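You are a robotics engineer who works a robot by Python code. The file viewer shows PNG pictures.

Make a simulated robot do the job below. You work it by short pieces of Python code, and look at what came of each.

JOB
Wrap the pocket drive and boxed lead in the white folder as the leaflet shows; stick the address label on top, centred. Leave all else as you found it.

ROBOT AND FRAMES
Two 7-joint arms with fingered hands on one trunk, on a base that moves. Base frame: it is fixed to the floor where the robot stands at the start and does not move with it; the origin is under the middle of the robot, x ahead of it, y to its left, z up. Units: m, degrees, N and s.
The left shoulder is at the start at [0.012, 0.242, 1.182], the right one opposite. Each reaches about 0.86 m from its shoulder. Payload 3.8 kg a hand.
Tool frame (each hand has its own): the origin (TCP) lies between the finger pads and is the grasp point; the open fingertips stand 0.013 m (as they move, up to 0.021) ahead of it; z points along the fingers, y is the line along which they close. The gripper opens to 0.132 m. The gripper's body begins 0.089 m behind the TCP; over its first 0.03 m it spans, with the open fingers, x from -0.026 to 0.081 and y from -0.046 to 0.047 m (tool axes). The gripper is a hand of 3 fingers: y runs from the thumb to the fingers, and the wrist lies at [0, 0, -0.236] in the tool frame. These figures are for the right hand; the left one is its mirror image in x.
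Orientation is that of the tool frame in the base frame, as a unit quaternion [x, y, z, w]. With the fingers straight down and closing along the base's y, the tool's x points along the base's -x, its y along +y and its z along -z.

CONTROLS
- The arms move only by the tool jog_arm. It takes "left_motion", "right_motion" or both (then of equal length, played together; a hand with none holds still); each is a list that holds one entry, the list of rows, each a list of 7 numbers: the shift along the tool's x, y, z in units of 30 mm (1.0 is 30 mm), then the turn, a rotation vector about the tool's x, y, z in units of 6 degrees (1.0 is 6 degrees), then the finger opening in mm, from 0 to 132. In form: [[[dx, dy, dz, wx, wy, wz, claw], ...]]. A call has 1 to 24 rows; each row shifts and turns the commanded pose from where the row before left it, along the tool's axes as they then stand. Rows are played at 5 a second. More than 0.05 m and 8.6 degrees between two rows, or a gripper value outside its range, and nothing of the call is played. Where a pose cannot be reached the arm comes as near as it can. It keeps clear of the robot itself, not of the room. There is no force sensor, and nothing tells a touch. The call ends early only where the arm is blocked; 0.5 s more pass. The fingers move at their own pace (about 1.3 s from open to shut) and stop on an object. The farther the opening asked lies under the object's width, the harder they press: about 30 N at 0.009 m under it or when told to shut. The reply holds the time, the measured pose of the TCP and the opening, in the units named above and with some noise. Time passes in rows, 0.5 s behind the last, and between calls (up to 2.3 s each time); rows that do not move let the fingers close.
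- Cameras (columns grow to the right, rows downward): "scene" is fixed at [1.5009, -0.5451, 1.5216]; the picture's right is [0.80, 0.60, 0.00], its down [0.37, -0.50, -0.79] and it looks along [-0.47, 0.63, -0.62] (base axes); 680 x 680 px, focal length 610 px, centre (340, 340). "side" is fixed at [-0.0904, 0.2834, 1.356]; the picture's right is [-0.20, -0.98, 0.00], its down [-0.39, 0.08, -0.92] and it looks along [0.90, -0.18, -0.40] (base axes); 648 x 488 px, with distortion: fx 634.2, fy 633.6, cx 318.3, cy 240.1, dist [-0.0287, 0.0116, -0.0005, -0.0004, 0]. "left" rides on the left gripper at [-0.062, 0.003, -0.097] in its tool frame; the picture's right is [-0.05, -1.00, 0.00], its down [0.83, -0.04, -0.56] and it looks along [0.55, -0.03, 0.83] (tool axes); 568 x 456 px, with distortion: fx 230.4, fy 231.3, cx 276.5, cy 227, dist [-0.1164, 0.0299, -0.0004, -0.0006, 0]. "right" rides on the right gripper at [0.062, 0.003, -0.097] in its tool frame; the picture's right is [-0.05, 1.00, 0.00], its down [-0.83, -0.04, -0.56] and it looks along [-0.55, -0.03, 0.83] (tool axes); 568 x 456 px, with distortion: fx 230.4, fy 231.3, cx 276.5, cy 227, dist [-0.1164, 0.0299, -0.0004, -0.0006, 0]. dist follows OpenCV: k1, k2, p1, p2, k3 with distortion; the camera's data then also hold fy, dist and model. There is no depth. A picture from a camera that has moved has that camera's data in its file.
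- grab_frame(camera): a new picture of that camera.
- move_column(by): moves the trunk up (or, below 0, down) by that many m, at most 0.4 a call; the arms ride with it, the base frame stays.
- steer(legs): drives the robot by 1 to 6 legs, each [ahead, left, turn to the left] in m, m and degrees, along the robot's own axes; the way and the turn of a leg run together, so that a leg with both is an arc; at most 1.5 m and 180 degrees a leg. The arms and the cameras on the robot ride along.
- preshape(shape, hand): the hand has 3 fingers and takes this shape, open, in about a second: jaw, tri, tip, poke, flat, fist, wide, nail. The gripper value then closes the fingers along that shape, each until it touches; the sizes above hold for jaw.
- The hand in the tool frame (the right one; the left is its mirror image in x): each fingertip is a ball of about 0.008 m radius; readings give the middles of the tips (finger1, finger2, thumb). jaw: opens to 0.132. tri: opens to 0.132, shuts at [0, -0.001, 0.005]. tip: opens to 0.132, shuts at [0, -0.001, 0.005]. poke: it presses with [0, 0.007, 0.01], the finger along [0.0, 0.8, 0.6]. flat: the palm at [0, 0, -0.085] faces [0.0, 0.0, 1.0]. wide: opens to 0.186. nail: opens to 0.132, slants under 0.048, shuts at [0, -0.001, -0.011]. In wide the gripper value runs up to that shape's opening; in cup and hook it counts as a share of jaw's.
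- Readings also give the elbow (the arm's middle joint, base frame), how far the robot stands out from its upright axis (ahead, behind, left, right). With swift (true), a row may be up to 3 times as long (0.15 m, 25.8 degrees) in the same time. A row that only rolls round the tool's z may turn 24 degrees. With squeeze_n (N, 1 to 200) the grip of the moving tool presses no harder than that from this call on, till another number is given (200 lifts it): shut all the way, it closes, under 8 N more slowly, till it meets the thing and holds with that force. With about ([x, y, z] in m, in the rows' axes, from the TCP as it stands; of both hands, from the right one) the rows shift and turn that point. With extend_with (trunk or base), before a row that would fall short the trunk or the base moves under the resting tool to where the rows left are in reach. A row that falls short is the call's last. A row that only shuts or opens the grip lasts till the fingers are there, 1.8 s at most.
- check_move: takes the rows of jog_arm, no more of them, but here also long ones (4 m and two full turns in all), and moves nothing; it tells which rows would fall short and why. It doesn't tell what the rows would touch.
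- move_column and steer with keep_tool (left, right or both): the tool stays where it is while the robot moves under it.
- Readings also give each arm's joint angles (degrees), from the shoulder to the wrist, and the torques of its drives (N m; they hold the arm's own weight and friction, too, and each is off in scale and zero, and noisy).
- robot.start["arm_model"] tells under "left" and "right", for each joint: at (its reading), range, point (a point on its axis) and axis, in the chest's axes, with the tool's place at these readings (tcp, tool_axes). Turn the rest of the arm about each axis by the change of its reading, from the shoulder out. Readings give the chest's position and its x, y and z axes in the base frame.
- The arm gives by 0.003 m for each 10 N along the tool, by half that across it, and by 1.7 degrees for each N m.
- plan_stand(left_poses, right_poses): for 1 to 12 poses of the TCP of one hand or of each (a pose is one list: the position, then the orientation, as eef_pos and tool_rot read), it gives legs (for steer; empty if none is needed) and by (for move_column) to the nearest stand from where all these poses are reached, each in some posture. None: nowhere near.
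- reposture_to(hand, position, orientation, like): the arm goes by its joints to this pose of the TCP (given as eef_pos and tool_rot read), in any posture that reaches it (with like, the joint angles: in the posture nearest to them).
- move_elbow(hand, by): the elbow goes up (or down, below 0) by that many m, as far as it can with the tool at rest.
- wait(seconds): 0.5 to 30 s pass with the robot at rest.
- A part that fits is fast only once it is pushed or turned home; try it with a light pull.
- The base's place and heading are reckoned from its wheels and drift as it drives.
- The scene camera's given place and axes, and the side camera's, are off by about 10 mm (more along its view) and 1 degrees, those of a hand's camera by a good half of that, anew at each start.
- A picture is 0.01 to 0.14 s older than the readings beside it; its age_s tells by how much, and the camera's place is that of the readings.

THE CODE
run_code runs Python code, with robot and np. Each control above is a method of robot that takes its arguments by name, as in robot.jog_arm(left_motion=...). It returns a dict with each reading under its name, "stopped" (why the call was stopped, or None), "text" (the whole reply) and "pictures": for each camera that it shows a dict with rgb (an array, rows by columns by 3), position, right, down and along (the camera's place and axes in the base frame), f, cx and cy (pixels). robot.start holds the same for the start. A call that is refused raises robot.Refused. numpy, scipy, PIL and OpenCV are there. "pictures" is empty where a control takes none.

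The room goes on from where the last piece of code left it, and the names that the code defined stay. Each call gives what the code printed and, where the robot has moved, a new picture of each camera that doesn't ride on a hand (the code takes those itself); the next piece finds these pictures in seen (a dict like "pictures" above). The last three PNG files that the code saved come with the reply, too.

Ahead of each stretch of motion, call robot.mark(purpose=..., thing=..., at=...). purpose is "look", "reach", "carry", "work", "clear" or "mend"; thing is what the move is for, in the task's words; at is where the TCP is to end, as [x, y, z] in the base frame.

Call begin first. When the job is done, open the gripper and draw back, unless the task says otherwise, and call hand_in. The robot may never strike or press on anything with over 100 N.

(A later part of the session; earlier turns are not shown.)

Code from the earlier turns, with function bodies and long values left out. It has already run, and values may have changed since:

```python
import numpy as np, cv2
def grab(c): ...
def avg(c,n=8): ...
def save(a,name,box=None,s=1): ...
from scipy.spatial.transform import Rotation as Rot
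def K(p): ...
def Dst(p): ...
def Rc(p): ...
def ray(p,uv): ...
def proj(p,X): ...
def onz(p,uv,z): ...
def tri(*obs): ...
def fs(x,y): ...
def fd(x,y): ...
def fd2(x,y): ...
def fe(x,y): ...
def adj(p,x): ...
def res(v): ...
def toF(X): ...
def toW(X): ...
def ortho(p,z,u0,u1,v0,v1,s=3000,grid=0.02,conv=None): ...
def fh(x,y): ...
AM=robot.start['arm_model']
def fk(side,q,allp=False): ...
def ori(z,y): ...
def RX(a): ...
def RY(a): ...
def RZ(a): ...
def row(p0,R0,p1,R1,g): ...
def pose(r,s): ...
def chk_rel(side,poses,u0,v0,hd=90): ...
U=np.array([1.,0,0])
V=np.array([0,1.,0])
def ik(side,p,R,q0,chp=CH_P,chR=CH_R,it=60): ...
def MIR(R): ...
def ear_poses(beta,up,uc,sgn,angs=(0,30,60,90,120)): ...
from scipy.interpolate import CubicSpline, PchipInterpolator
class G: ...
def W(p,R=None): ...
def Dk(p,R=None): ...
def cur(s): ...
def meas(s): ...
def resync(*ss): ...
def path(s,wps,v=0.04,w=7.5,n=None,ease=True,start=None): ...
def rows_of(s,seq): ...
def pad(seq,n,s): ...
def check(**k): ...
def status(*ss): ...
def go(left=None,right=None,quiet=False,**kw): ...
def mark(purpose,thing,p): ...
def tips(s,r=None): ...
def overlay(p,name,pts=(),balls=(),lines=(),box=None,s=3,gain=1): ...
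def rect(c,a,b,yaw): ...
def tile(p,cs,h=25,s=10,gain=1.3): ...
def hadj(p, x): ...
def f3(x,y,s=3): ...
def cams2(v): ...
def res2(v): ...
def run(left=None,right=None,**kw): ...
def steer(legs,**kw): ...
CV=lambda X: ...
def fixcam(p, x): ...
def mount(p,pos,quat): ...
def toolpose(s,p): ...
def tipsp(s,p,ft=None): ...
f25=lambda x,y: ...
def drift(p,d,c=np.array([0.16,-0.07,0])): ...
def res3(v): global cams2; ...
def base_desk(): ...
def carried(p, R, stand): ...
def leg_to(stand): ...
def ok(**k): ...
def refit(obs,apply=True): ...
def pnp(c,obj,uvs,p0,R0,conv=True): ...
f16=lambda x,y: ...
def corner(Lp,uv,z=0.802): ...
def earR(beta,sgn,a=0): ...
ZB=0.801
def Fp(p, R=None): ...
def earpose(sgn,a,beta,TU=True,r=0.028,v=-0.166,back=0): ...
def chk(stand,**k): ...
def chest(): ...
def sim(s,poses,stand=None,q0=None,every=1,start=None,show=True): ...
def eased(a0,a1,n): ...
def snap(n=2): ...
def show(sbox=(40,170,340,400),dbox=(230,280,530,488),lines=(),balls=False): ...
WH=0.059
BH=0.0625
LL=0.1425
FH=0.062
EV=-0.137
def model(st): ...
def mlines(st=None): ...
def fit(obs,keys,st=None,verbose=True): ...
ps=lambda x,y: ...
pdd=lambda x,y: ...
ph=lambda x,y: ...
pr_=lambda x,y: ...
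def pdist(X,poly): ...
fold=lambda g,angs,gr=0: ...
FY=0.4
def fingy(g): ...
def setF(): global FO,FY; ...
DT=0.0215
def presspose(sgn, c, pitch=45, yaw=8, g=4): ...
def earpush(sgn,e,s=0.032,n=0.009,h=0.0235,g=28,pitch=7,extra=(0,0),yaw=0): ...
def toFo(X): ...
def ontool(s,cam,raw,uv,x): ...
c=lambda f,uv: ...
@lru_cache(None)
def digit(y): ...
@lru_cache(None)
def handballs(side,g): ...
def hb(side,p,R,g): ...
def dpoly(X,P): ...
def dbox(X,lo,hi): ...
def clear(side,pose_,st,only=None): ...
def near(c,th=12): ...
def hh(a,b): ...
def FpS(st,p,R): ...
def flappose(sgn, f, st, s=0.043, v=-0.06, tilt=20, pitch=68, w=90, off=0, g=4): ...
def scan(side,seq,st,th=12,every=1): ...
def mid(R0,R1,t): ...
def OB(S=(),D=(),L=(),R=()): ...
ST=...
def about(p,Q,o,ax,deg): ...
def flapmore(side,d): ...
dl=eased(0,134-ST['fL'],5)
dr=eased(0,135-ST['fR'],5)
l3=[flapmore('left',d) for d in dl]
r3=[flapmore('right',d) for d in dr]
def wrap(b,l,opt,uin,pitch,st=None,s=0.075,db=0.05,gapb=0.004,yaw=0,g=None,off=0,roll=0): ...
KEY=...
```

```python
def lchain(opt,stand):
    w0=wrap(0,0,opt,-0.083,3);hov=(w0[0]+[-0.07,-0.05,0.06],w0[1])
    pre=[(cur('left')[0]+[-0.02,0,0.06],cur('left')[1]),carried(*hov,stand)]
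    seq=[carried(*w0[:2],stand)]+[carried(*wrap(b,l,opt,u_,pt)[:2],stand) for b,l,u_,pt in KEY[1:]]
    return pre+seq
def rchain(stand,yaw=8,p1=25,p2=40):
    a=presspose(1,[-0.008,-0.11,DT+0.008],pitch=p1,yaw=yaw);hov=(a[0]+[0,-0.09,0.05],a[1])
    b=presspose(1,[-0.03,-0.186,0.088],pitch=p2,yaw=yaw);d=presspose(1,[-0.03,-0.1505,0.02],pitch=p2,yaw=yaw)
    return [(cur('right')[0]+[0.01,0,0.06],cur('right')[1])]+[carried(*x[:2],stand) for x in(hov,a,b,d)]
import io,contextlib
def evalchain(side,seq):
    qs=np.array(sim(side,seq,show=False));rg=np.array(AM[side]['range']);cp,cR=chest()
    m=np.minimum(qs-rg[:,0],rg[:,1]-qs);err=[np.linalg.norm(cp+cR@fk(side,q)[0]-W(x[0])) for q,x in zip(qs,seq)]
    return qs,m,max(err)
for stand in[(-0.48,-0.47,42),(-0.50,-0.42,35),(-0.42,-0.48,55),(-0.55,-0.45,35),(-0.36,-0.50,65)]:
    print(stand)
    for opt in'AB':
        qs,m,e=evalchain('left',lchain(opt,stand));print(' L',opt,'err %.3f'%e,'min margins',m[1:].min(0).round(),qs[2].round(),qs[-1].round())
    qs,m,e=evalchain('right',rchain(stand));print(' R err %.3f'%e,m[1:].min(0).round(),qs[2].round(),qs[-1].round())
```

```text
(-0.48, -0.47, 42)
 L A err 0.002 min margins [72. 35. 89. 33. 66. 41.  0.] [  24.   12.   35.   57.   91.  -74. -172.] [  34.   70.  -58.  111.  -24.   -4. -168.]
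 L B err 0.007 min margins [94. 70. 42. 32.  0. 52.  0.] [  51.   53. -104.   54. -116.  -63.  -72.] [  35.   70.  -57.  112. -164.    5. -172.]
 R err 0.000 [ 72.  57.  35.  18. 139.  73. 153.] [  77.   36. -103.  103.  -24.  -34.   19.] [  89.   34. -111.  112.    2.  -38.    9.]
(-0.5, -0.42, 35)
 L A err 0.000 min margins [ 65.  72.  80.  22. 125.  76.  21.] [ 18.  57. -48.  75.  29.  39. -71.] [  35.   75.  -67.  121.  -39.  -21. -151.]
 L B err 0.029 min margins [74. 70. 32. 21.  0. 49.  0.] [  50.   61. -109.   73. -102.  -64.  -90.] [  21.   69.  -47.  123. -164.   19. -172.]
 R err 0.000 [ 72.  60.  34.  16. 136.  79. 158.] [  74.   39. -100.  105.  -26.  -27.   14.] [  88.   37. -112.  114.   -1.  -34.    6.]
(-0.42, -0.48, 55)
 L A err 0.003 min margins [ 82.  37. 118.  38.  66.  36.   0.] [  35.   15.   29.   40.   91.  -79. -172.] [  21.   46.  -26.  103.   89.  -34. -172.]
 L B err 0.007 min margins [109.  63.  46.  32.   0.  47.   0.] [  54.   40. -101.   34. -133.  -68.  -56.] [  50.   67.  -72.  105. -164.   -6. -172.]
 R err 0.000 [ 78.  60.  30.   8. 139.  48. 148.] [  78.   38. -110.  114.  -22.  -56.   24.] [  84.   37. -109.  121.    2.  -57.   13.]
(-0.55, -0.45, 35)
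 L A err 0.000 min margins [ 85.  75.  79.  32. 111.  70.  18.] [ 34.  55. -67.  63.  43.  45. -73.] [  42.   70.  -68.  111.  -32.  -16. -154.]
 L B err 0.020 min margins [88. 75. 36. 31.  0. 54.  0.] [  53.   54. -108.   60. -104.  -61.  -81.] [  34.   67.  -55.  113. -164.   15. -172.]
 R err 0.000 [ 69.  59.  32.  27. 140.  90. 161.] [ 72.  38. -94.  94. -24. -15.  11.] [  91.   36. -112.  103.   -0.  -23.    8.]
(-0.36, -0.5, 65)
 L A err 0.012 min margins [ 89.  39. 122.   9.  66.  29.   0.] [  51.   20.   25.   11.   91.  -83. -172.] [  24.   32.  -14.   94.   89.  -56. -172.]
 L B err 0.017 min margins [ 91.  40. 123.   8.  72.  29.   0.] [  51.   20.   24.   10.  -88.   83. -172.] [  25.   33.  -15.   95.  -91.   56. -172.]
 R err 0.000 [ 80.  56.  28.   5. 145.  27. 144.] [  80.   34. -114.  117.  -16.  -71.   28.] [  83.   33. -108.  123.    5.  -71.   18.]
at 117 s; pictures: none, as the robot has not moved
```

```python
KEY=[(0,0,-0.084,3,18),(15,8,-0.084,4,16),(35,20,-0.081,6,12),(60,35,-0.068,11,7),(80,48,-0.052,16,2),(90,60,-0.042,20,0),(90,87,-0.04,22,0)]
def wk(k,**kw): b,l,u_,pt,ro=k;return wrap(b,l,'A',u_,pt,roll=ro,**kw)
def elbow_desk(side,q,stand):
    cp,cR=chest();pts=fk(side,q,True)[2];X=np.array([Dk(cp+cR@x) for x in pts[[1,3,5]]]);u,v_,h=base_desk()
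    return (X-[u,v_,0])@RZ(stand[2]-h).T+[stand[0],stand[1],0]
for stand in[(-0.49,-0.45,40),(-0.46,-0.44,45),(-0.52,-0.44,35)]:
  for ph_,dv in[(3,-0.05),(25,-0.03),(25,0.0)]:
    w0=wk(KEY[0]);hov=(w0[0]+[-0.06,dv,0.08],wrap(0,0,'A',0,ph_,roll=18)[1])
    seq=[(cur('left')[0]+[-0.02,0,0.06],cur('left')[1]),carried(*hov,stand)]+[carried(*wk(k)[:2],stand) for k in KEY]
    qs,m,e=evalchain('left',seq);print(stand,ph_,dv,'err %.3f'%e,m[1:].min(0).round(),qs[1].round(),qs[2].round(),qs[5].round(),qs[-1].round())
  print(np.round(elbow_desk('left',qs[2],stand),2).tolist(),np.round(elbow_desk('left',qs[-1],stand),2).tolist())
print(Dk(G.D['position']))
```

```text
(-0.49, -0.45, 40) 3 -0.05 err 0.000 [ 83.  75.  82.  29. 123.  66.  20.] [ 17.  72. -54.  94.  41.  39. -96.] [ 32.  54. -64.  60.  31.  49. -84.] [  17.   67.  -38.  101.    8.   14. -141.] [  37.   72.  -65.  114.  -38.  -11. -152.]
(-0.49, -0.45, 40) 25 -0.03 err 0.000 [ 86.  61.  59.  29. 107.  60.   3.] [ 50.  86. -88. 104.  57.  22. -96.] [ 41.  56. -85.  60.  52.  55. -93.] [  25.   72.  -51.  101.   39.   17. -168.] [  34.   71.  -60.  114.  -27.  -10. -164.]
(-0.49, -0.45, 40) 25 0.0 err 0.002 [71. 34. 88. 29. 57. 43.  0.] [   5.   55.   -6.   96.  107.  -39. -172.] [  19.   13.   29.   60.   97.  -69. -172.] [   7.   22.   12.  100.   87.  -54. -172.] [  33.   71.  -59.  114.  -25.  -10. -167.]
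[[-0.64, -0.26, 1.18], [-0.62, -0.14, 0.88], [-0.51, 0.12, 0.79]] [[-0.64, -0.26, 1.18], [-0.73, 0.03, 1.08], [-0.46, -0.0, 0.96]]
(-0.46, -0.44, 45) 3 -0.05 err 0.000 [ 90.  72.  68.  28. 115.  62.  14.] [  32.   75.  -74.   94.   49.   45. -101.] [ 40.  54. -79.  60.  41.  53. -89.] [  25.   69.  -49.  102.   22.   17. -153.] [  38.   70.  -65.  115.  -34.   -9. -158.]
(-0.46, -0.44, 45) 25 -0.03 err 0.000 [90. 64. 32. 28. 98. 53.  1.] [  71.   83. -115.  104.   66.   30. -102.] [  52.   54. -105.   60.   63.   62.  -97.] [  33.   73.  -62.  102.   44.   21. -171.] [  37.   70.  -64.  115.  -29.   -8. -164.]
(-0.46, -0.44, 45) 25 0.0 err 0.002 [72. 33. 84. 28. 59. 41.  0.] [   7.   52.   -7.   96.  105.  -43. -172.] [  20.   13.   26.   60.   97.  -71. -172.] [   8.   21.   11.  100.   87.  -58. -172.] [  36.   70.  -63.  115.  -26.   -8. -168.]
[[-0.63, -0.26, 1.18], [-0.61, -0.14, 0.88], [-0.51, 0.12, 0.79]] [[-0.62, -0.26, 1.18], [-0.73, 0.03, 1.08], [-0.46, -0.0, 0.96]]
(-0.52, -0.44, 35) 3 -0.05 err 0.000 [ 67.  73.  77.  27. 123.  73.  26.] [  1.  64. -31.  97.  23.  30. -86.] [ 21.  51. -44.  64.  17.  42. -79.] [   9.   63.  -27.  104.  -13.   10. -124.] [  40.   74.  -70.  116.  -41.  -18. -146.]
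(-0.52, -0.44, 35) 25 -0.03 err 0.000 [ 76.  64.  81.  27. 127.  71.  21.] [ 17.  83. -48. 107.  36.  10. -80.] [ 24.  53. -52.  65.  27.  44. -85.] [  10.   64.  -30.  104.   -1.   10. -134.] [  37.   73.  -66.  116.  -37.  -17. -151.]
(-0.52, -0.44, 35) 25 0.0 err 0.000 [ 80.  59.  69.  27. 109.  64.   5.] [ 41.  88. -78. 101.  55.  21. -92.] [ 35.  58. -76.  65.  51.  51. -96.] [  15.   69.  -38.  104.   35.   12. -166.] [  32.   71.  -59.  116.  -27.  -15. -164.]
[[-0.65, -0.24, 1.18], [-0.68, 0.04, 1.02], [-0.51, 0.13, 0.79]] [[-0.65, -0.24, 1.18], [-0.72, 0.06, 1.08], [-0.46, -0.0, 0.96]]
[-0.8998 -0.066   1.356 ]
at 117 s; pictures: none, as the robot has not moved
```

```python
SC=(-0.49,-0.45,40)
w0=wk(KEY[0]);hovL=(w0[0]+[-0.06,-0.05,0.08],w0[1],w0[2])
pd_=presspose(1,[-0.009,-0.11,DT+0.008],pitch=25,yaw=8);hovR=(pd_[0]+[0.0,-0.08,0.05],pd_[1],4)
cl=carried(*hovL[:2],SC);cr=carried(*hovR[:2],SC);print(cl[0],cr[0])
pl,Rl=cur('left');pr,Rr=cur('right')
l4=path('left',[(pl+[0.002,0,0.022],Rl,4),(pl+[-0.008,-0.005,0.058],mid(Rl,cl[1],0.04),4),(pl+[-0.10,-0.05,0.075],mid(Rl,cl[1],0.45),35),(*cl,hovL[2])],v=0.035)
r4=path('right',[(pr+[-0.002,0,0.022],Rr,4),(pr+[0.004,-0.008,0.058],mid(Rr,cr[1],0.04),4),(pr+[0.005,-0.11,0.075],mid(Rr,cr[1],0.45),4),(*cr,4)],v=0.035)
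n=max(len(l4),len(r4));print(len(l4),len(r4))
l4=path('left',[(pl+[0.002,0,0.022],Rl,4),(pl+[-0.008,-0.005,0.058],mid(Rl,cl[1],0.04),4),(pl+[-0.10,-0.05,0.075],mid(Rl,cl[1],0.45),35),(*cl,hovL[2])],v=0.035,n=n)
r4=path('right',[(pr+[-0.002,0,0.022],Rr,4),(pr+[0.004,-0.008,0.058],mid(Rr,cr[1],0.04),4),(pr+[0.005,-0.11,0.075],mid(Rr,cr[1],0.45),4),(*cr,4)],v=0.035,n=n)
scan('left',l4,ST,20);scan('right',r4,ST,20);print([hh(a,b)[0] for a,b in zip(l4,r4)])
ql=sim('left',l4+[carried(*wk(k)[:2],SC) for k in KEY],every=3);qr=sim('right',r4+[carried(*pd_[:2],SC)],every=3)
leg=leg_to(SC);print(leg)
u0,v0,h0=base_desk()
for t in np.linspace(0,1,9):
    a=np.radians(leg[2])*t+1e-9;d=np.array([[np.sin(a),-(1-np.cos(a))],[1-np.cos(a),np.sin(a)]])/a@(np.array(leg[:2])*t)
    b=np.array([u0,v0,0])+RZ(h0)@[d[0],d[1],0];M=RZ(np.degrees(a))
    o=[]
    for s,x,g in(('left',cl,72),('right',cr,4)):
        p=b+M@(x[0]-[u0,v0,0]);o.append((np.round(p,2),near(clear(s,(p,M@x[1],g),ST),45)))
    print(np.round(b,2),o)
print(ok(left=l4,right=r4))
```

```text
[-0.4709 -0.223   0.8545] [-0.1961 -0.2701  0.8935]
14 11
l 0 {'fL': (-9.3, 'f+M')}
l 1 {'fL': (-2.7, 'f+Dtip')}
l 2 {'fL': (19.3, 'f+Dtip')}
r 0 {'wR': (16.1, 'f+M'), 'fR': (-10.3, 'f+M')}
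r 1 {'fR': (-8.9, 'f+Dtip')}
r 2 {'fR': (9.5, 'f+Dtip')}
[53, 54, 64, 78, 101, 132, 162, 186, 202, 210, 214, 216, 216, 217]
l 0 [  97   36 -110   69  105  -30 -126] 
l 3 [  99   47 -108   81   99  -25 -120] 
l 6 [ 80  70 -96 100  65  -4 -98] 
l 9 [  46   79  -74  103   58   19 -104] 
l 12 [  33   77  -73   97   56   40 -105] 
l 15 [  37   61  -73   70   44   47 -110] 
l 18 [  20   69  -41  111    5    1 -163] 
r 0 [ 111   20 -144   65   -5   16   13] 
r 3 [ 117   26 -142   73   -8   15   15] 
r 6 [ 116   44 -132  102   -9   -5   14] 
r 9 [  98   56 -117  120  -15  -23   13] 
r 12 [  82   53 -108  125  -23  -36   15] 
[0.07170692835881733, 0.39062801398174235, -49.980096963895335]
[-0.18 -0.67  0.  ] [(array([-0.47, -0.22,  0.85]), {}), (array([-0.2 , -0.27,  0.89]), {})]
[-0.22 -0.66  0.  ] [(array([-0.47, -0.18,  0.85]), {}), (array([-0.2 , -0.26,  0.89]), {})]
[-0.27 -0.64  0.  ] [(array([-0.46, -0.14,  0.85]), {}), (array([-0.2 , -0.25,  0.89]), {})]
[-0.32 -0.62  0.  ] [(array([-0.45, -0.1 ,  0.85]), {}), (array([-0.21, -0.23,  0.89]), {})]
[-0.36 -0.6   0.  ] [(array([-0.43, -0.06,  0.85]), {}), (array([-0.21, -0.22,  0.89]), {})]
[-0.4  -0.57  0.  ] [(array([-0.42, -0.03,  0.85]), {}), (array([-0.2 , -0.21,  0.89]), {})]
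[-0.43 -0.53  0.  ] [(array([-0.39,  0.01,  0.85]), {}), (array([-0.2 , -0.2 ,  0.89]), {})]
[-0.46 -0.49  0.  ] [(array([-0.36,  0.04,  0.85]), {}), (array([-0.2 , -0.19,  0.89]), {})]
[-0.49 -0.45  0.  ] [(array([-0.33,  0.06,  0.85]), {'base': (44.4, 'f+Dtip'), 'wL': (35.8, 'f-Dtip'), 'fL': (37.5, 'f-Dtip'), 'b': (43.2, 'f+Dtip')}), (array([-0.19, -0.18,  0.89]), {})]
True
at 117 s; pictures: scene, side
```

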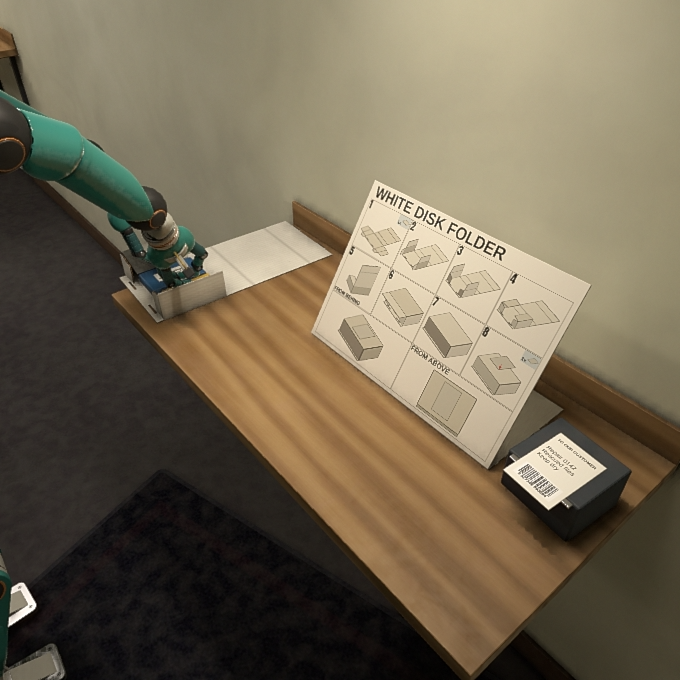

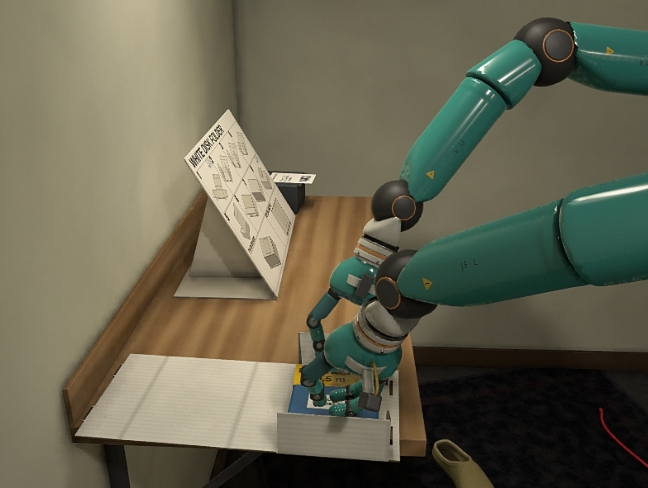

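```python
mark('clear','top flaps of the folder',cr[0])
run(left=l4,right=r4)
snap();show(lines=mlines())
```

```text
left at [-0.4707 -0.2229  0.8548] err mm [0.3 0.1 0.3] deg [-1.1 -0.1  0.1] gap 0.0731 q [37.8, 77.8, -83.9, 95.5, 61.3, 48.4, -108.0] tq [7.33, 9.27, 5.28, 0.9, 0.21, 0.5, -0.09]
right at [-0.1957 -0.2711  0.8907] err mm [ 0.4 -1.  -2.8] deg [ 0.8 -0.7  0.5] gap 0.0042 q [78.4, 52.3, -105.7, 125.5, -25.4, -38.5, 13.9] tq [12.13, 4.68, 3.53, 2.28, -0.37, -0.22, 0.04]
at 121 s; pictures: scene, side, hands.png, sc.png, sd.png
```

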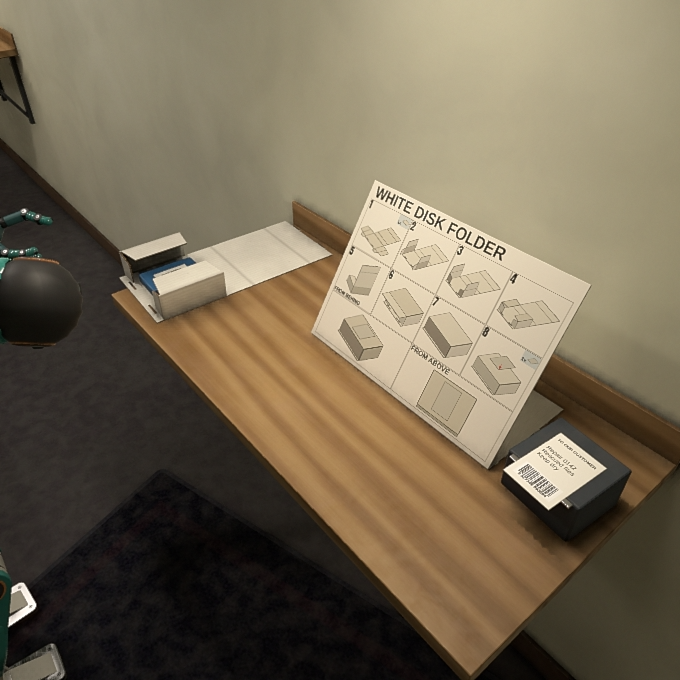

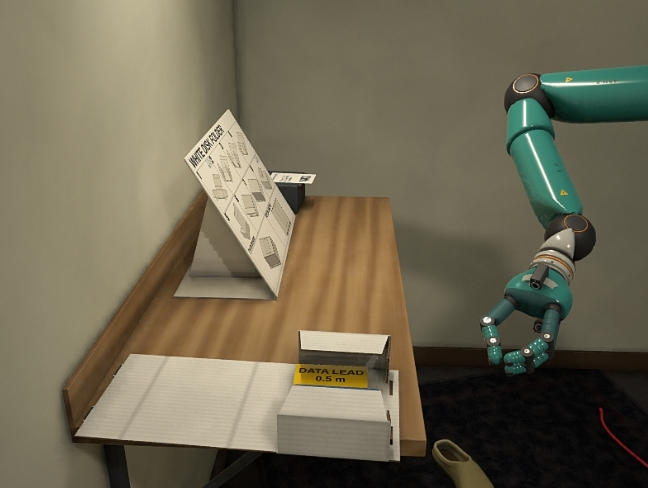

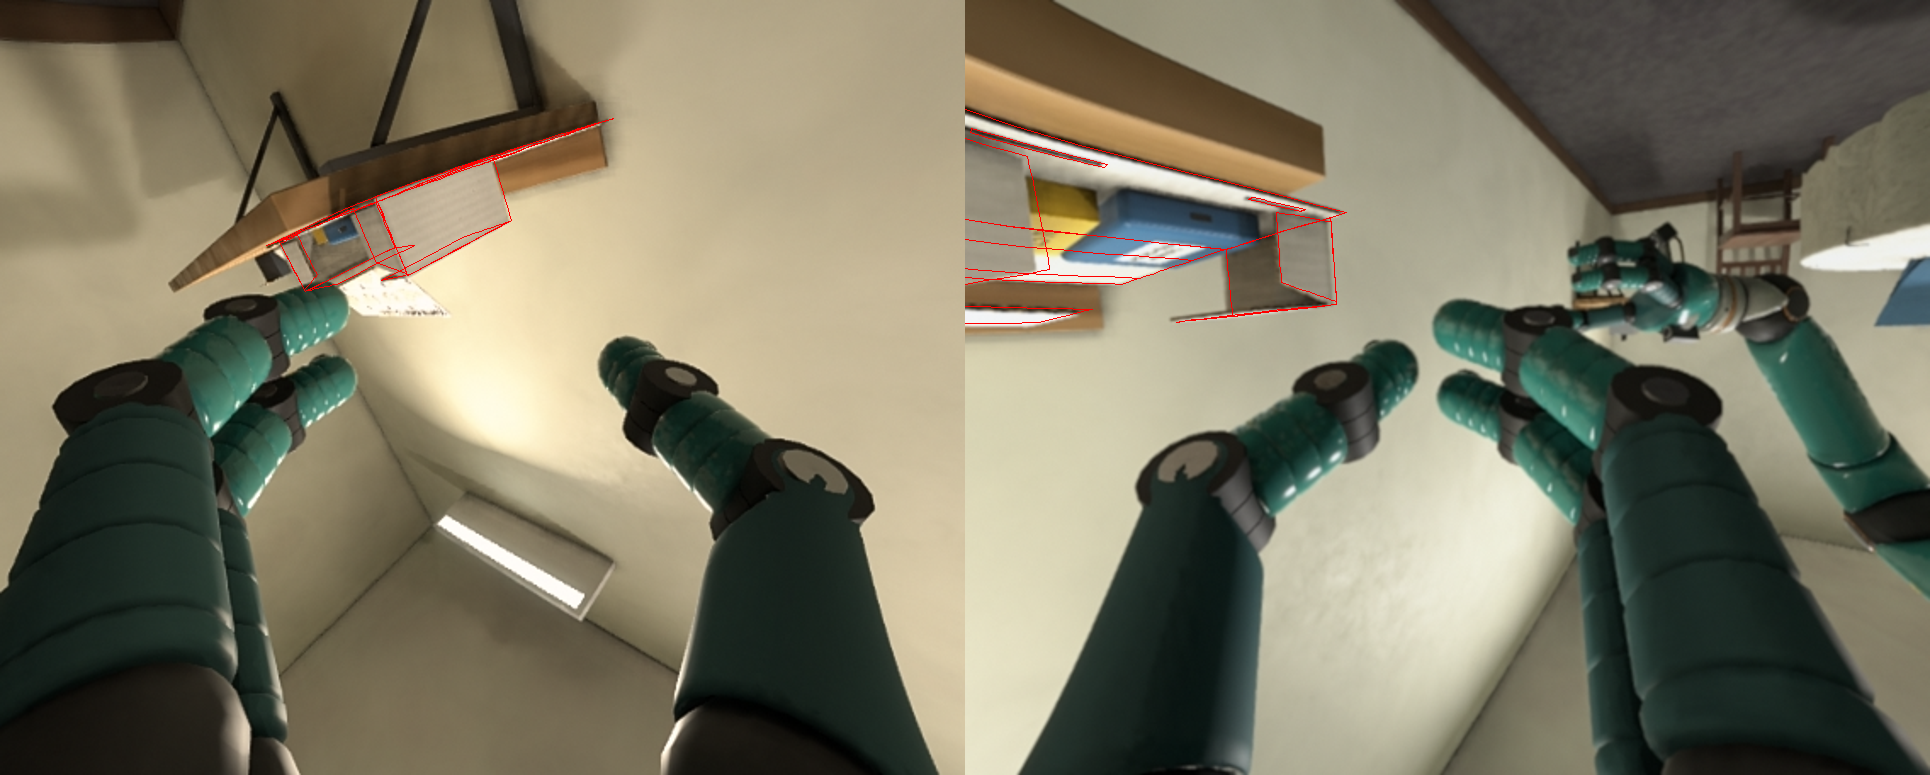

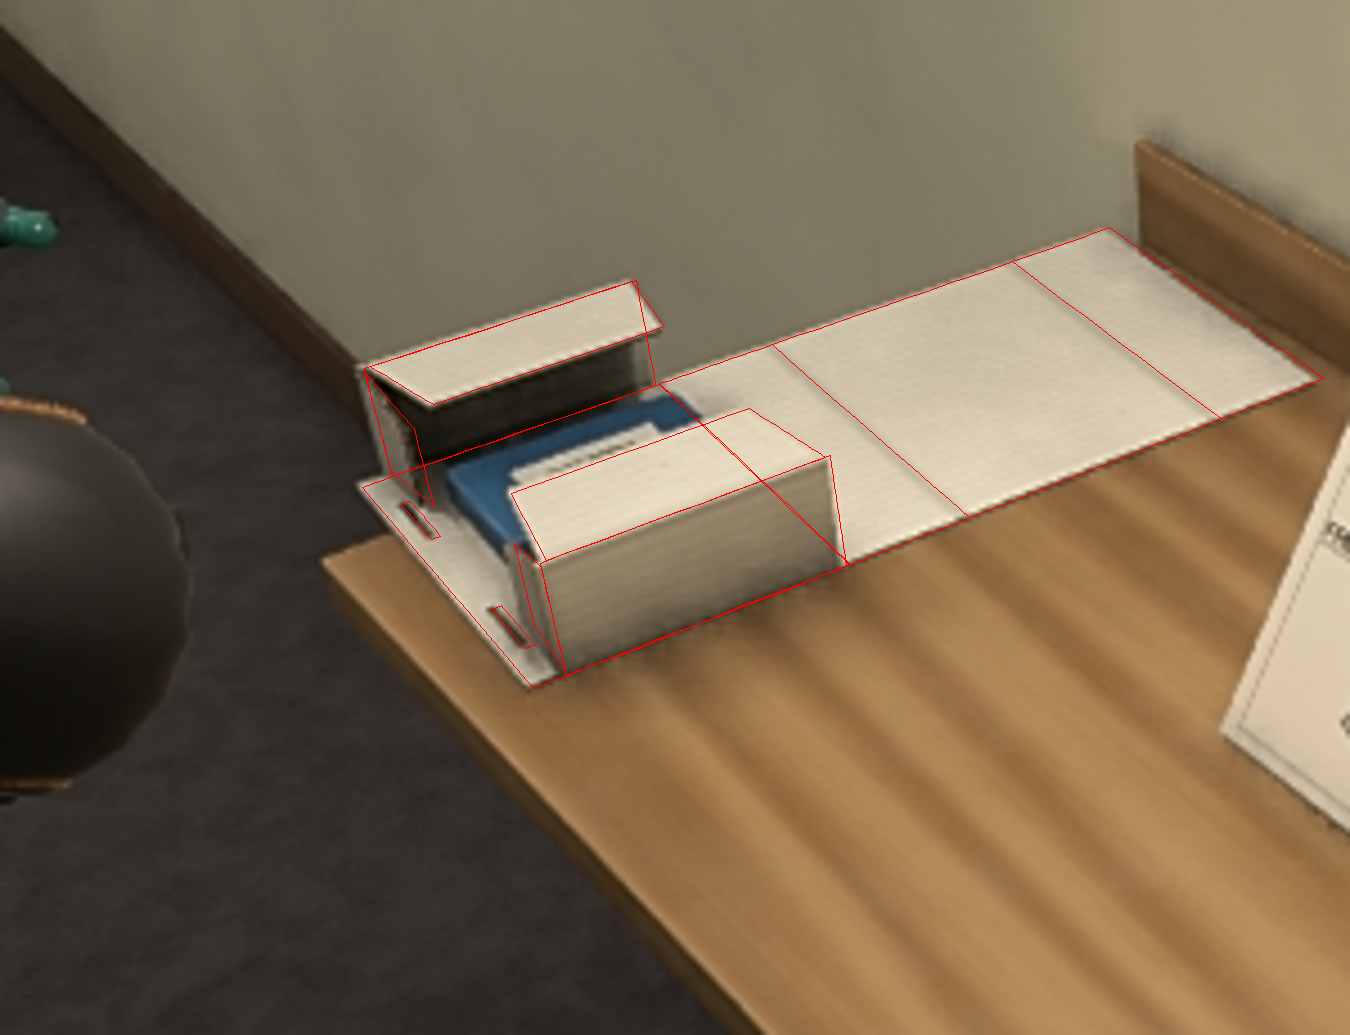

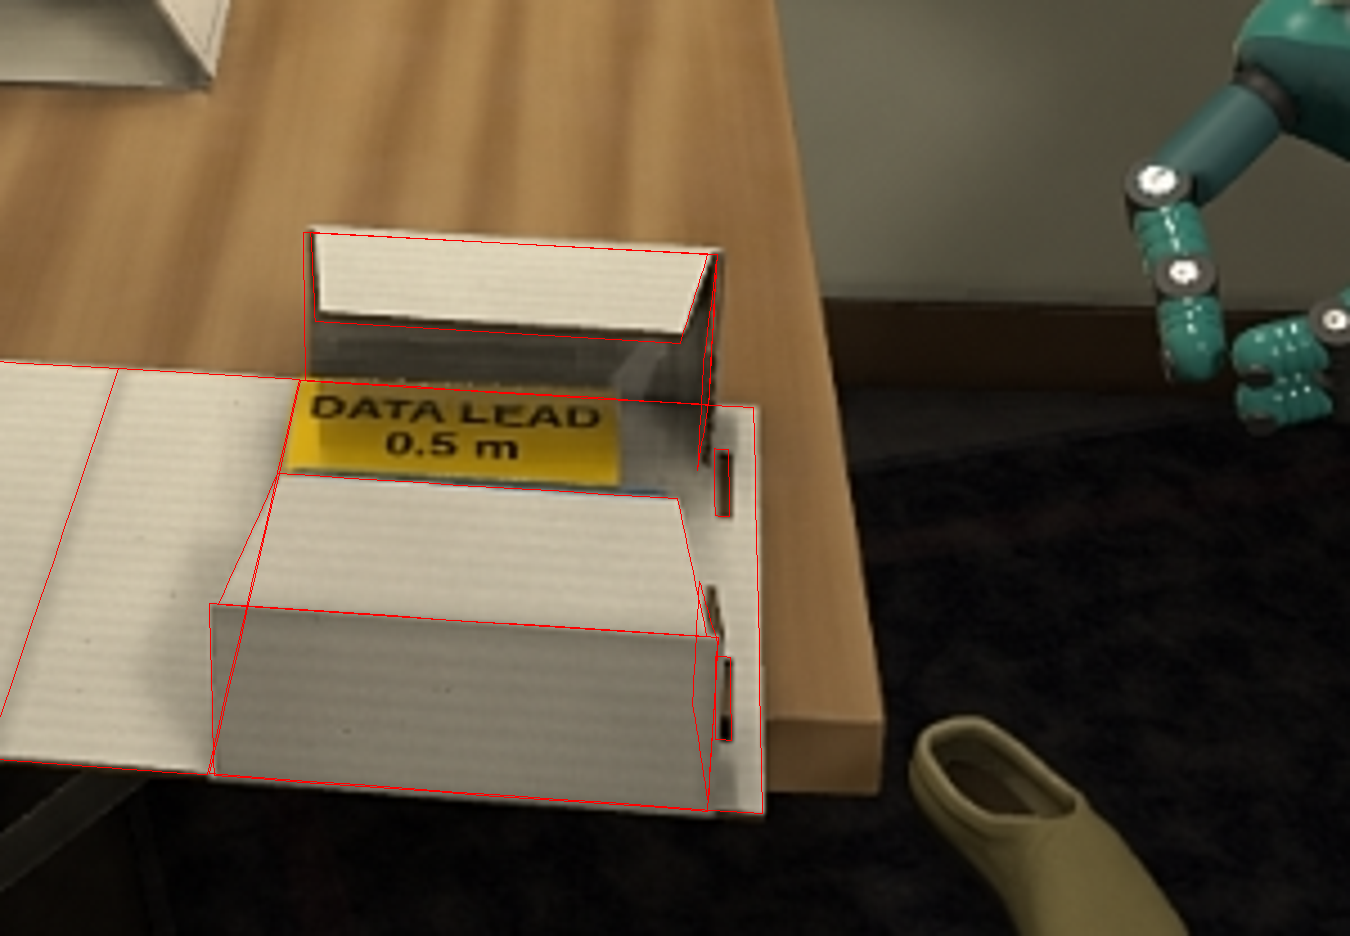

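```python
for uv in[(297,384),(281,470),(619,402),(619,485)]:
    X=onz(G.Dc,c(pdd,uv),ZB+0.0165);print(np.round(toFo(Dk(X)),4))
mark('reach','long panel of the folder',hovL[0])
steer([leg_to(SC)]);print(base_desk())
snap();show(lines=mlines(),balls=True)
```

```text
[ 0.0705 -0.0016  0.0165]
[ 0.0229 -0.0029  0.0165]
[ 0.0713 -0.1073  0.0165]
[ 0.0261 -0.1086  0.0165]
None [0.2113, -0.1919, 25.4] [0.498, 0.28, 0.606, 0.488]
(np.float64(-0.49085106439665194), np.float64(-0.4529123327415458), np.float64(39.580096963895336))
at 125 s; pictures: scene, side, hands.png, sc.png, sd.png
```

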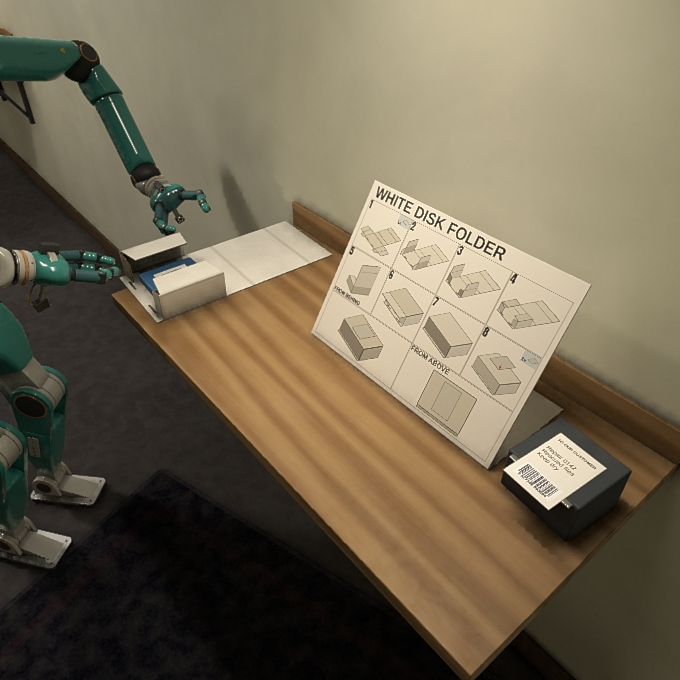

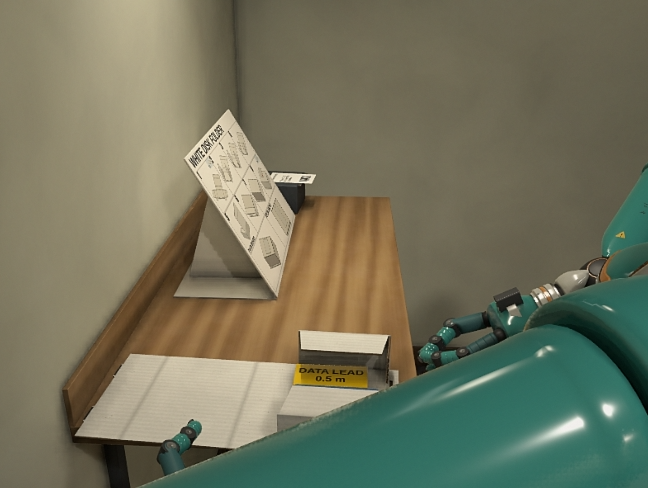

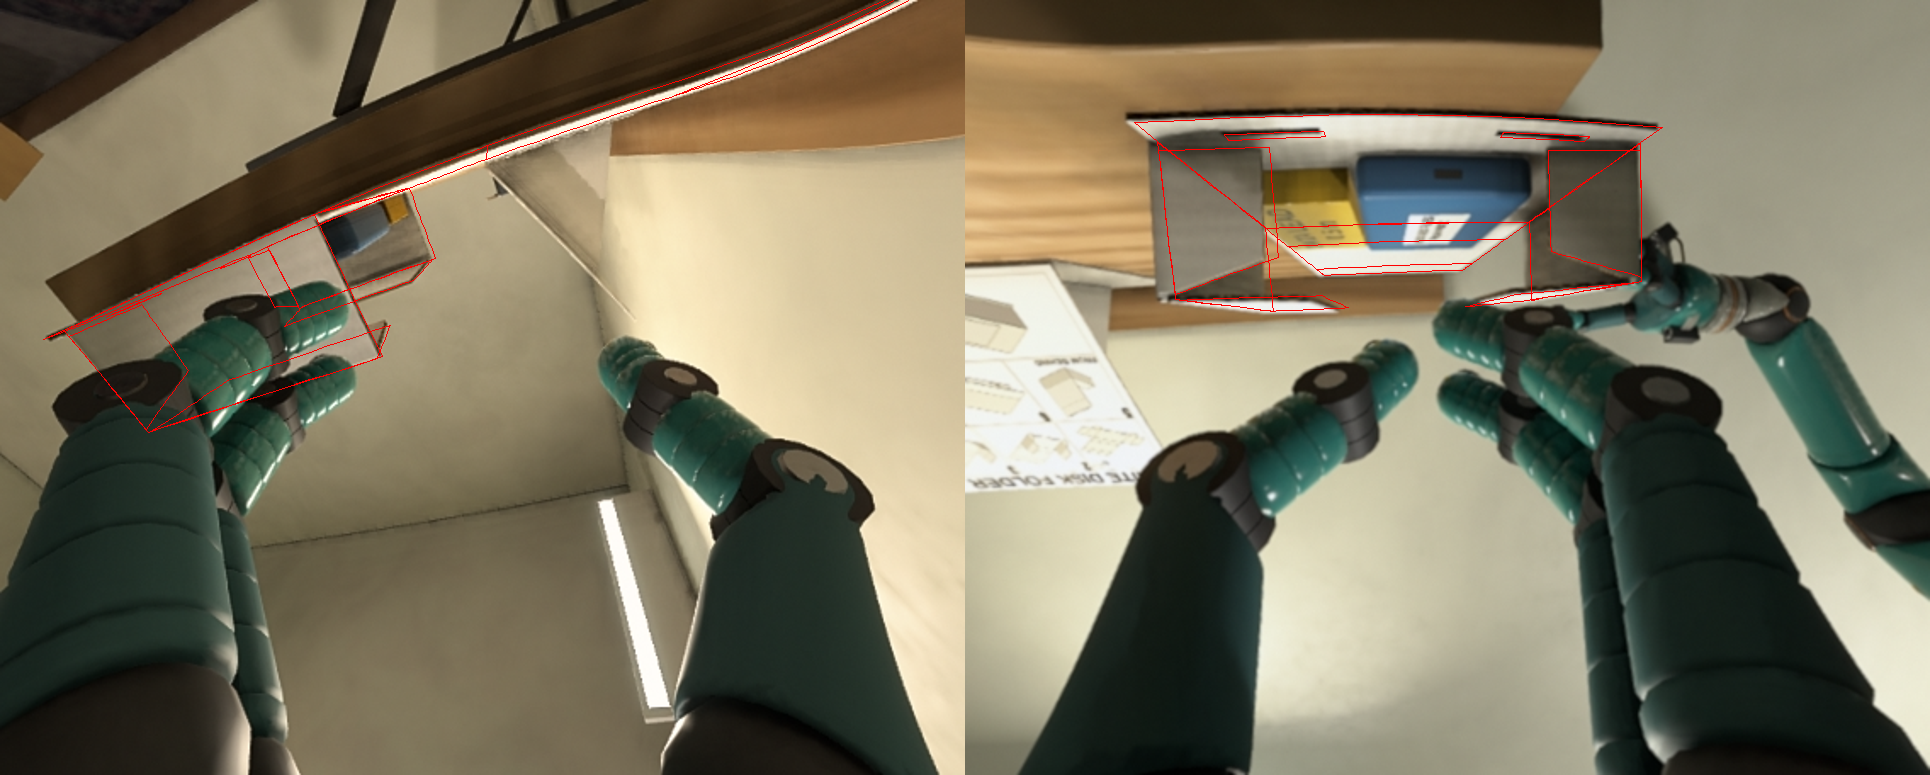

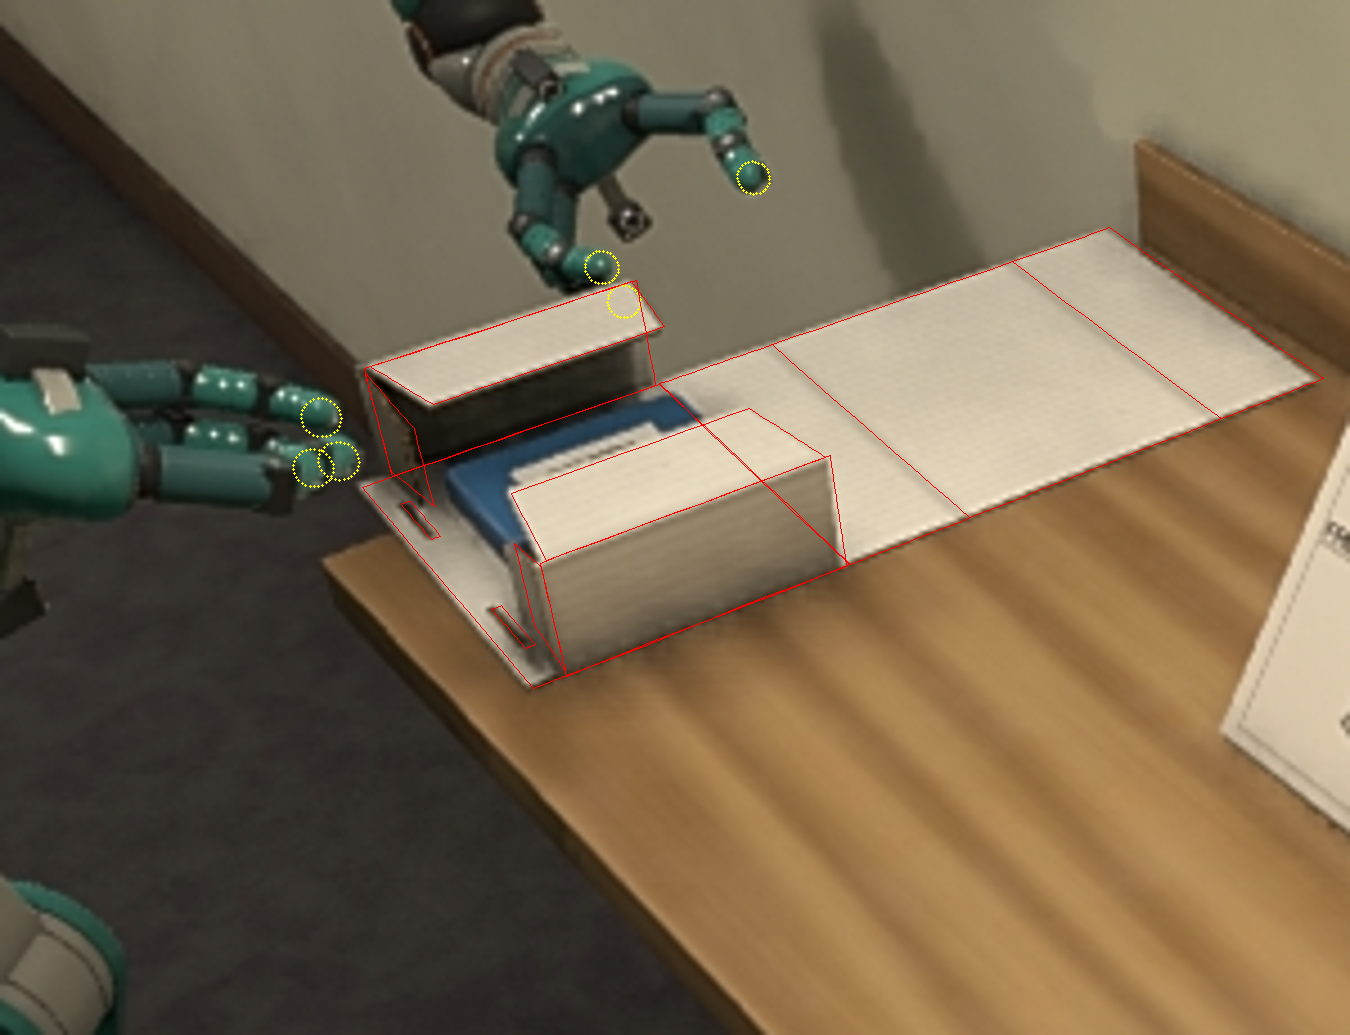

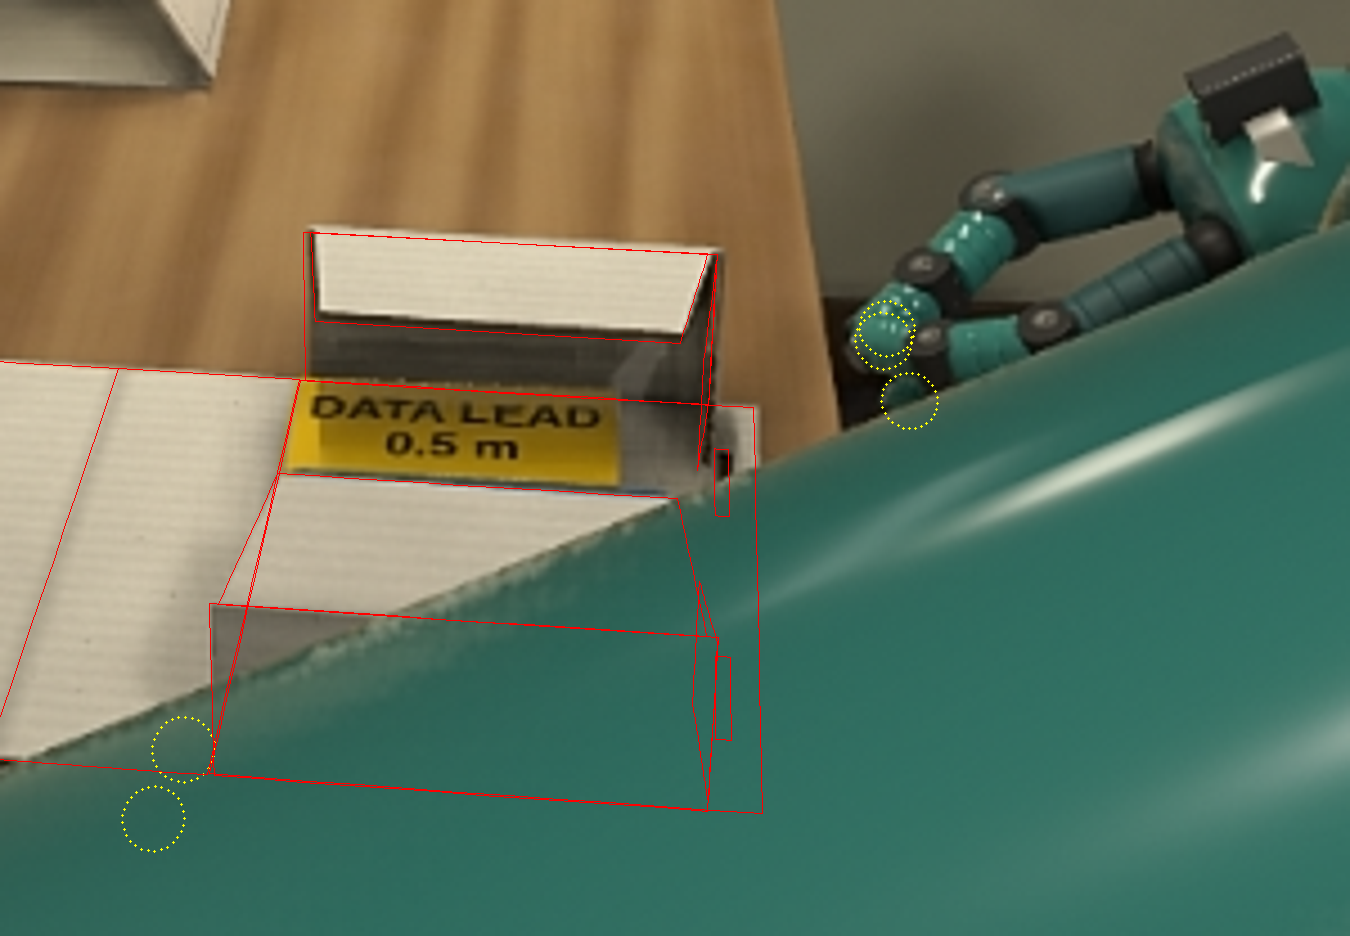

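```python
def wfit(k,**kw):
    # wrap pose, shifted along the lid's normal so that the nearest part of the thumb just touches
    off=0;st=dict(kw.get('st') or ST,b=k[0],l=k[1]);ex=kw.pop('extra',0)
    for _ in range(3):
        w_=wk(k,off=off,**kw);off-=clear('left',w_,st,only=['l'])['l'][0]/1000
    return wk(k,off=off+ex,**kw)
KA=np.array(KEY,float);KI=PchipInterpolator(KA[:,0]+KA[:,1],KA)
w0=wfit(KEY[0],extra=0.004)
l5=path('left',[(w0[0]+[-0.042,-0.012,0.012],w0[1],w0[2]),(w0[0]+[-0.02,-0.002,-0.005],w0[1],w0[2]),w0],v=0.02)
pd_=presspose(1,[-0.009,-0.108,DT+0.008],pitch=24,yaw=6)
r5=path('right',[(pd_[0]+[0,-0.025,0.016],pd_[1],4),(pd_[0]+[0,0,0.004],pd_[1],4),(pd_[0]+[0,0,-0.007],pd_[1],4)],v=0.015)
print(len(l5),len(r5));scan('left',l5,ST,14);scan('right',r5,ST,14)
TH=eased(0,150,24)
l6=[wfit(KI(t)) for t in TH];sts=[dict(ST,b=KI(t)[0],l=KI(t)[1]) for t in TH]
scan('left',l6,sts,10,every=2)
print([near(clear('right',pd_,s_,only=['l','f']),40) for s_ in sts[-4:]],[hh(a,pd_)[0] for a in l6[-6:]])
ql=sim('left',l5+l6+[wfit(KI(t)) for t in(160,170,177)],every=3);qr=sim('right',r5,every=3)
print(ok(left=l5+l6,right=r5))
```

```text
8 9
l 6 {'l': (10.4, 'thD')}
l 7 {'l': (4.2, 'thD'), 'desk': (6.9, 'thDtip')}
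r 4 {'fR': (12.6, 'thM')}
r 5 {'fL': (10.6, 'f-M'), 'fR': (1.9, 'thM'), 'drive': (12.0, 'f+Dtip')}
r 6 {'fL': (4.7, 'f-M'), 'fR': (-4.9, 'thM'), 'eR': (11.6, 'thM'), 'drive': (6.8, 'f+Dtip')}
r 7 {'fL': (2.0, 'f-M'), 'fR': (-4.5, 'thM'), 'eR': (6.9, 'thM'), 'drive': (0.6, 'f+Dtip')}
r 8 {'base': (13.0, 'f+Dtip'), 'fL': (2.3, 'f-M'), 'fR': (1.3, 'thM'), 'eR': (2.2, 'thP'), 'drive': (-7.0, 'f+Dtip')}
l 0 {'l': (-0.0, 'thD'), 'desk': (6.9, 'thDtip')}
l 2 {'l': (0.0, 'thD')}
l 4 {'l': (0.0, 'thD')}
l 6 {'l': (-0.0, 'thD')}
l 8 {'l': (-0.0, 'thM')}
l 10 {'l': (0.0, 'thM')}
l 12 {'b': (9.4, 'f-Dtip'), 'l': (0.0, 'thM')}
l 14 {'b': (6.5, 'f-Dtip'), 'l': (0.0, 'thM')}
l 16 {'b': (3.9, 'f-Dtip'), 'l': (0.0, 'thDtip')}
l 18 {'b': (2.9, 'f-Dtip'), 'l': (0.0, 'thDtip')}
l 20 {'b': (2.5, 'f-Dtip'), 'l': (0.0, 'thDtip')}
l 22 {'wL': (9.0, 'f-M'), 'b': (2.5, 'f-Dtip'), 'l': (-0.0, 'thDtip')}
l 23 {'wL': (8.9, 'f-M'), 'b': (2.7, 'f-Dtip'), 'l': (-0.0, 'thDtip')}
[{}, {}, {}, {'f': (32.3, 'box')}] [94, 85, 76, 69, 63, 59]
l 0 [  37   76  -84   92   60   50 -106] 
l 3 [ 38  66 -86  75  56  55 -96] 
l 6 [ 41  56 -86  60  53  57 -89] 
l 9 [ 41  58 -84  63  52  53 -98] 
l 12 [  40   62  -80   69   50   50 -109] 
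l 15 [  39   67  -75   78   49   43 -126] 
l 18 [  33   72  -65   90   47   33 -146] 
l 21 [  24   72  -49  101   38   18 -163] 
l 24 [  18   69  -39  109   14    5 -163] 
l 27 [  20   69  -42  114   -1   -2 -162] 
l 30 [  25   71  -48  116  -12   -6 -159] 
l 33 [  33   72  -59  116  -29  -10 -156] 
r 0 [  77   51 -105  124  -26  -38   14] 
r 3 [  75   45 -103  117  -25  -37   14] 
r 6 [  74   38 -100  107  -24  -35   14] 
True
at 125 s; pictures: scene, side
```

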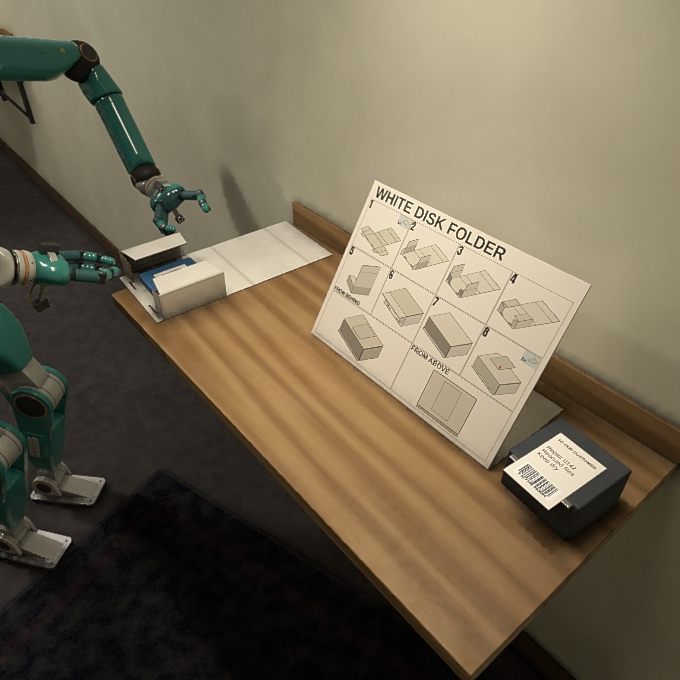

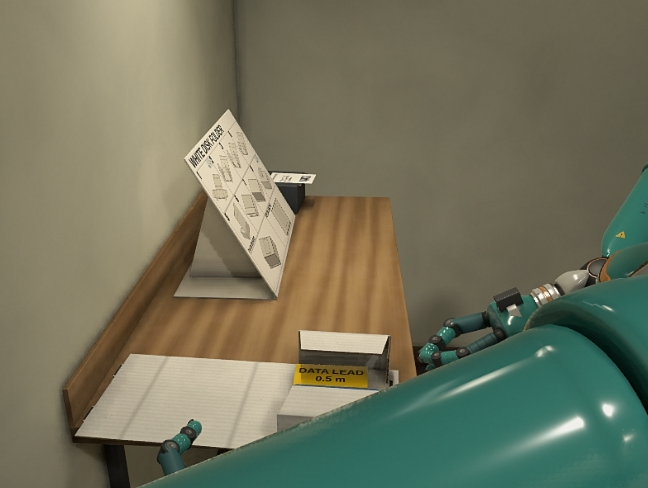

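```python
for uv,z in[((1362,157),0.0015),((1525,158),0.0015),((1370,249),DT),((1478,250),DT)]:
    print(np.round(toFo(Dk(onz(G.Rc,c(pr_,uv),ZB+z))),4))
res=[]
for u_ in(-0.008,-0.01,-0.012,-0.014):
  for yaw in(-4,0,4):
    for pt in(17,20,23):
      for v_ in(-0.113,):
        q=presspose(1,[u_,v_,DT+0.008],pitch=pt,yaw=yaw,g=3);c_=clear('right',q,ST)
        res.append((min(c_[k][0] for k in('fL','fR','eL','eR')),u_,yaw,pt,v_,c_['desk'],c_['base']))
res.sort(reverse=True);print(res[:6])
```

```text
[ 0.0213 -0.1194  0.0015]
[-0.0513 -0.1197  0.0015]
[ 0.023  -0.0177  0.0215]
[-0.0559 -0.0034  0.0215]
[(4.4, -0.01, 4, 17, -0.113, (23.0, 'f+Dtip'), (20.0, 'f+Dtip')), (4.1, -0.008, 0, 17, -0.113, (23.0, 'f+Dtip'), (20.0, 'f+Dtip')), (4.0, -0.008, 4, 17, -0.113, (23.0, 'f+Dtip'), (20.0, 'f+Dtip')), (3.3, -0.008, 0, 20, -0.113, (23.0, 'f+Dtip'), (20.0, 'f+Dtip')), (3.3, -0.01, 4, 20, -0.113, (23.0, 'f+Dtip'), (20.0, 'f+Dtip')), (2.8, -0.012, 4, 17, -0.113, (23.0, 'f+Dtip'), (20.0, 'f+Dtip'))]
at 125 s; pictures: none, as the robot has not moved
```

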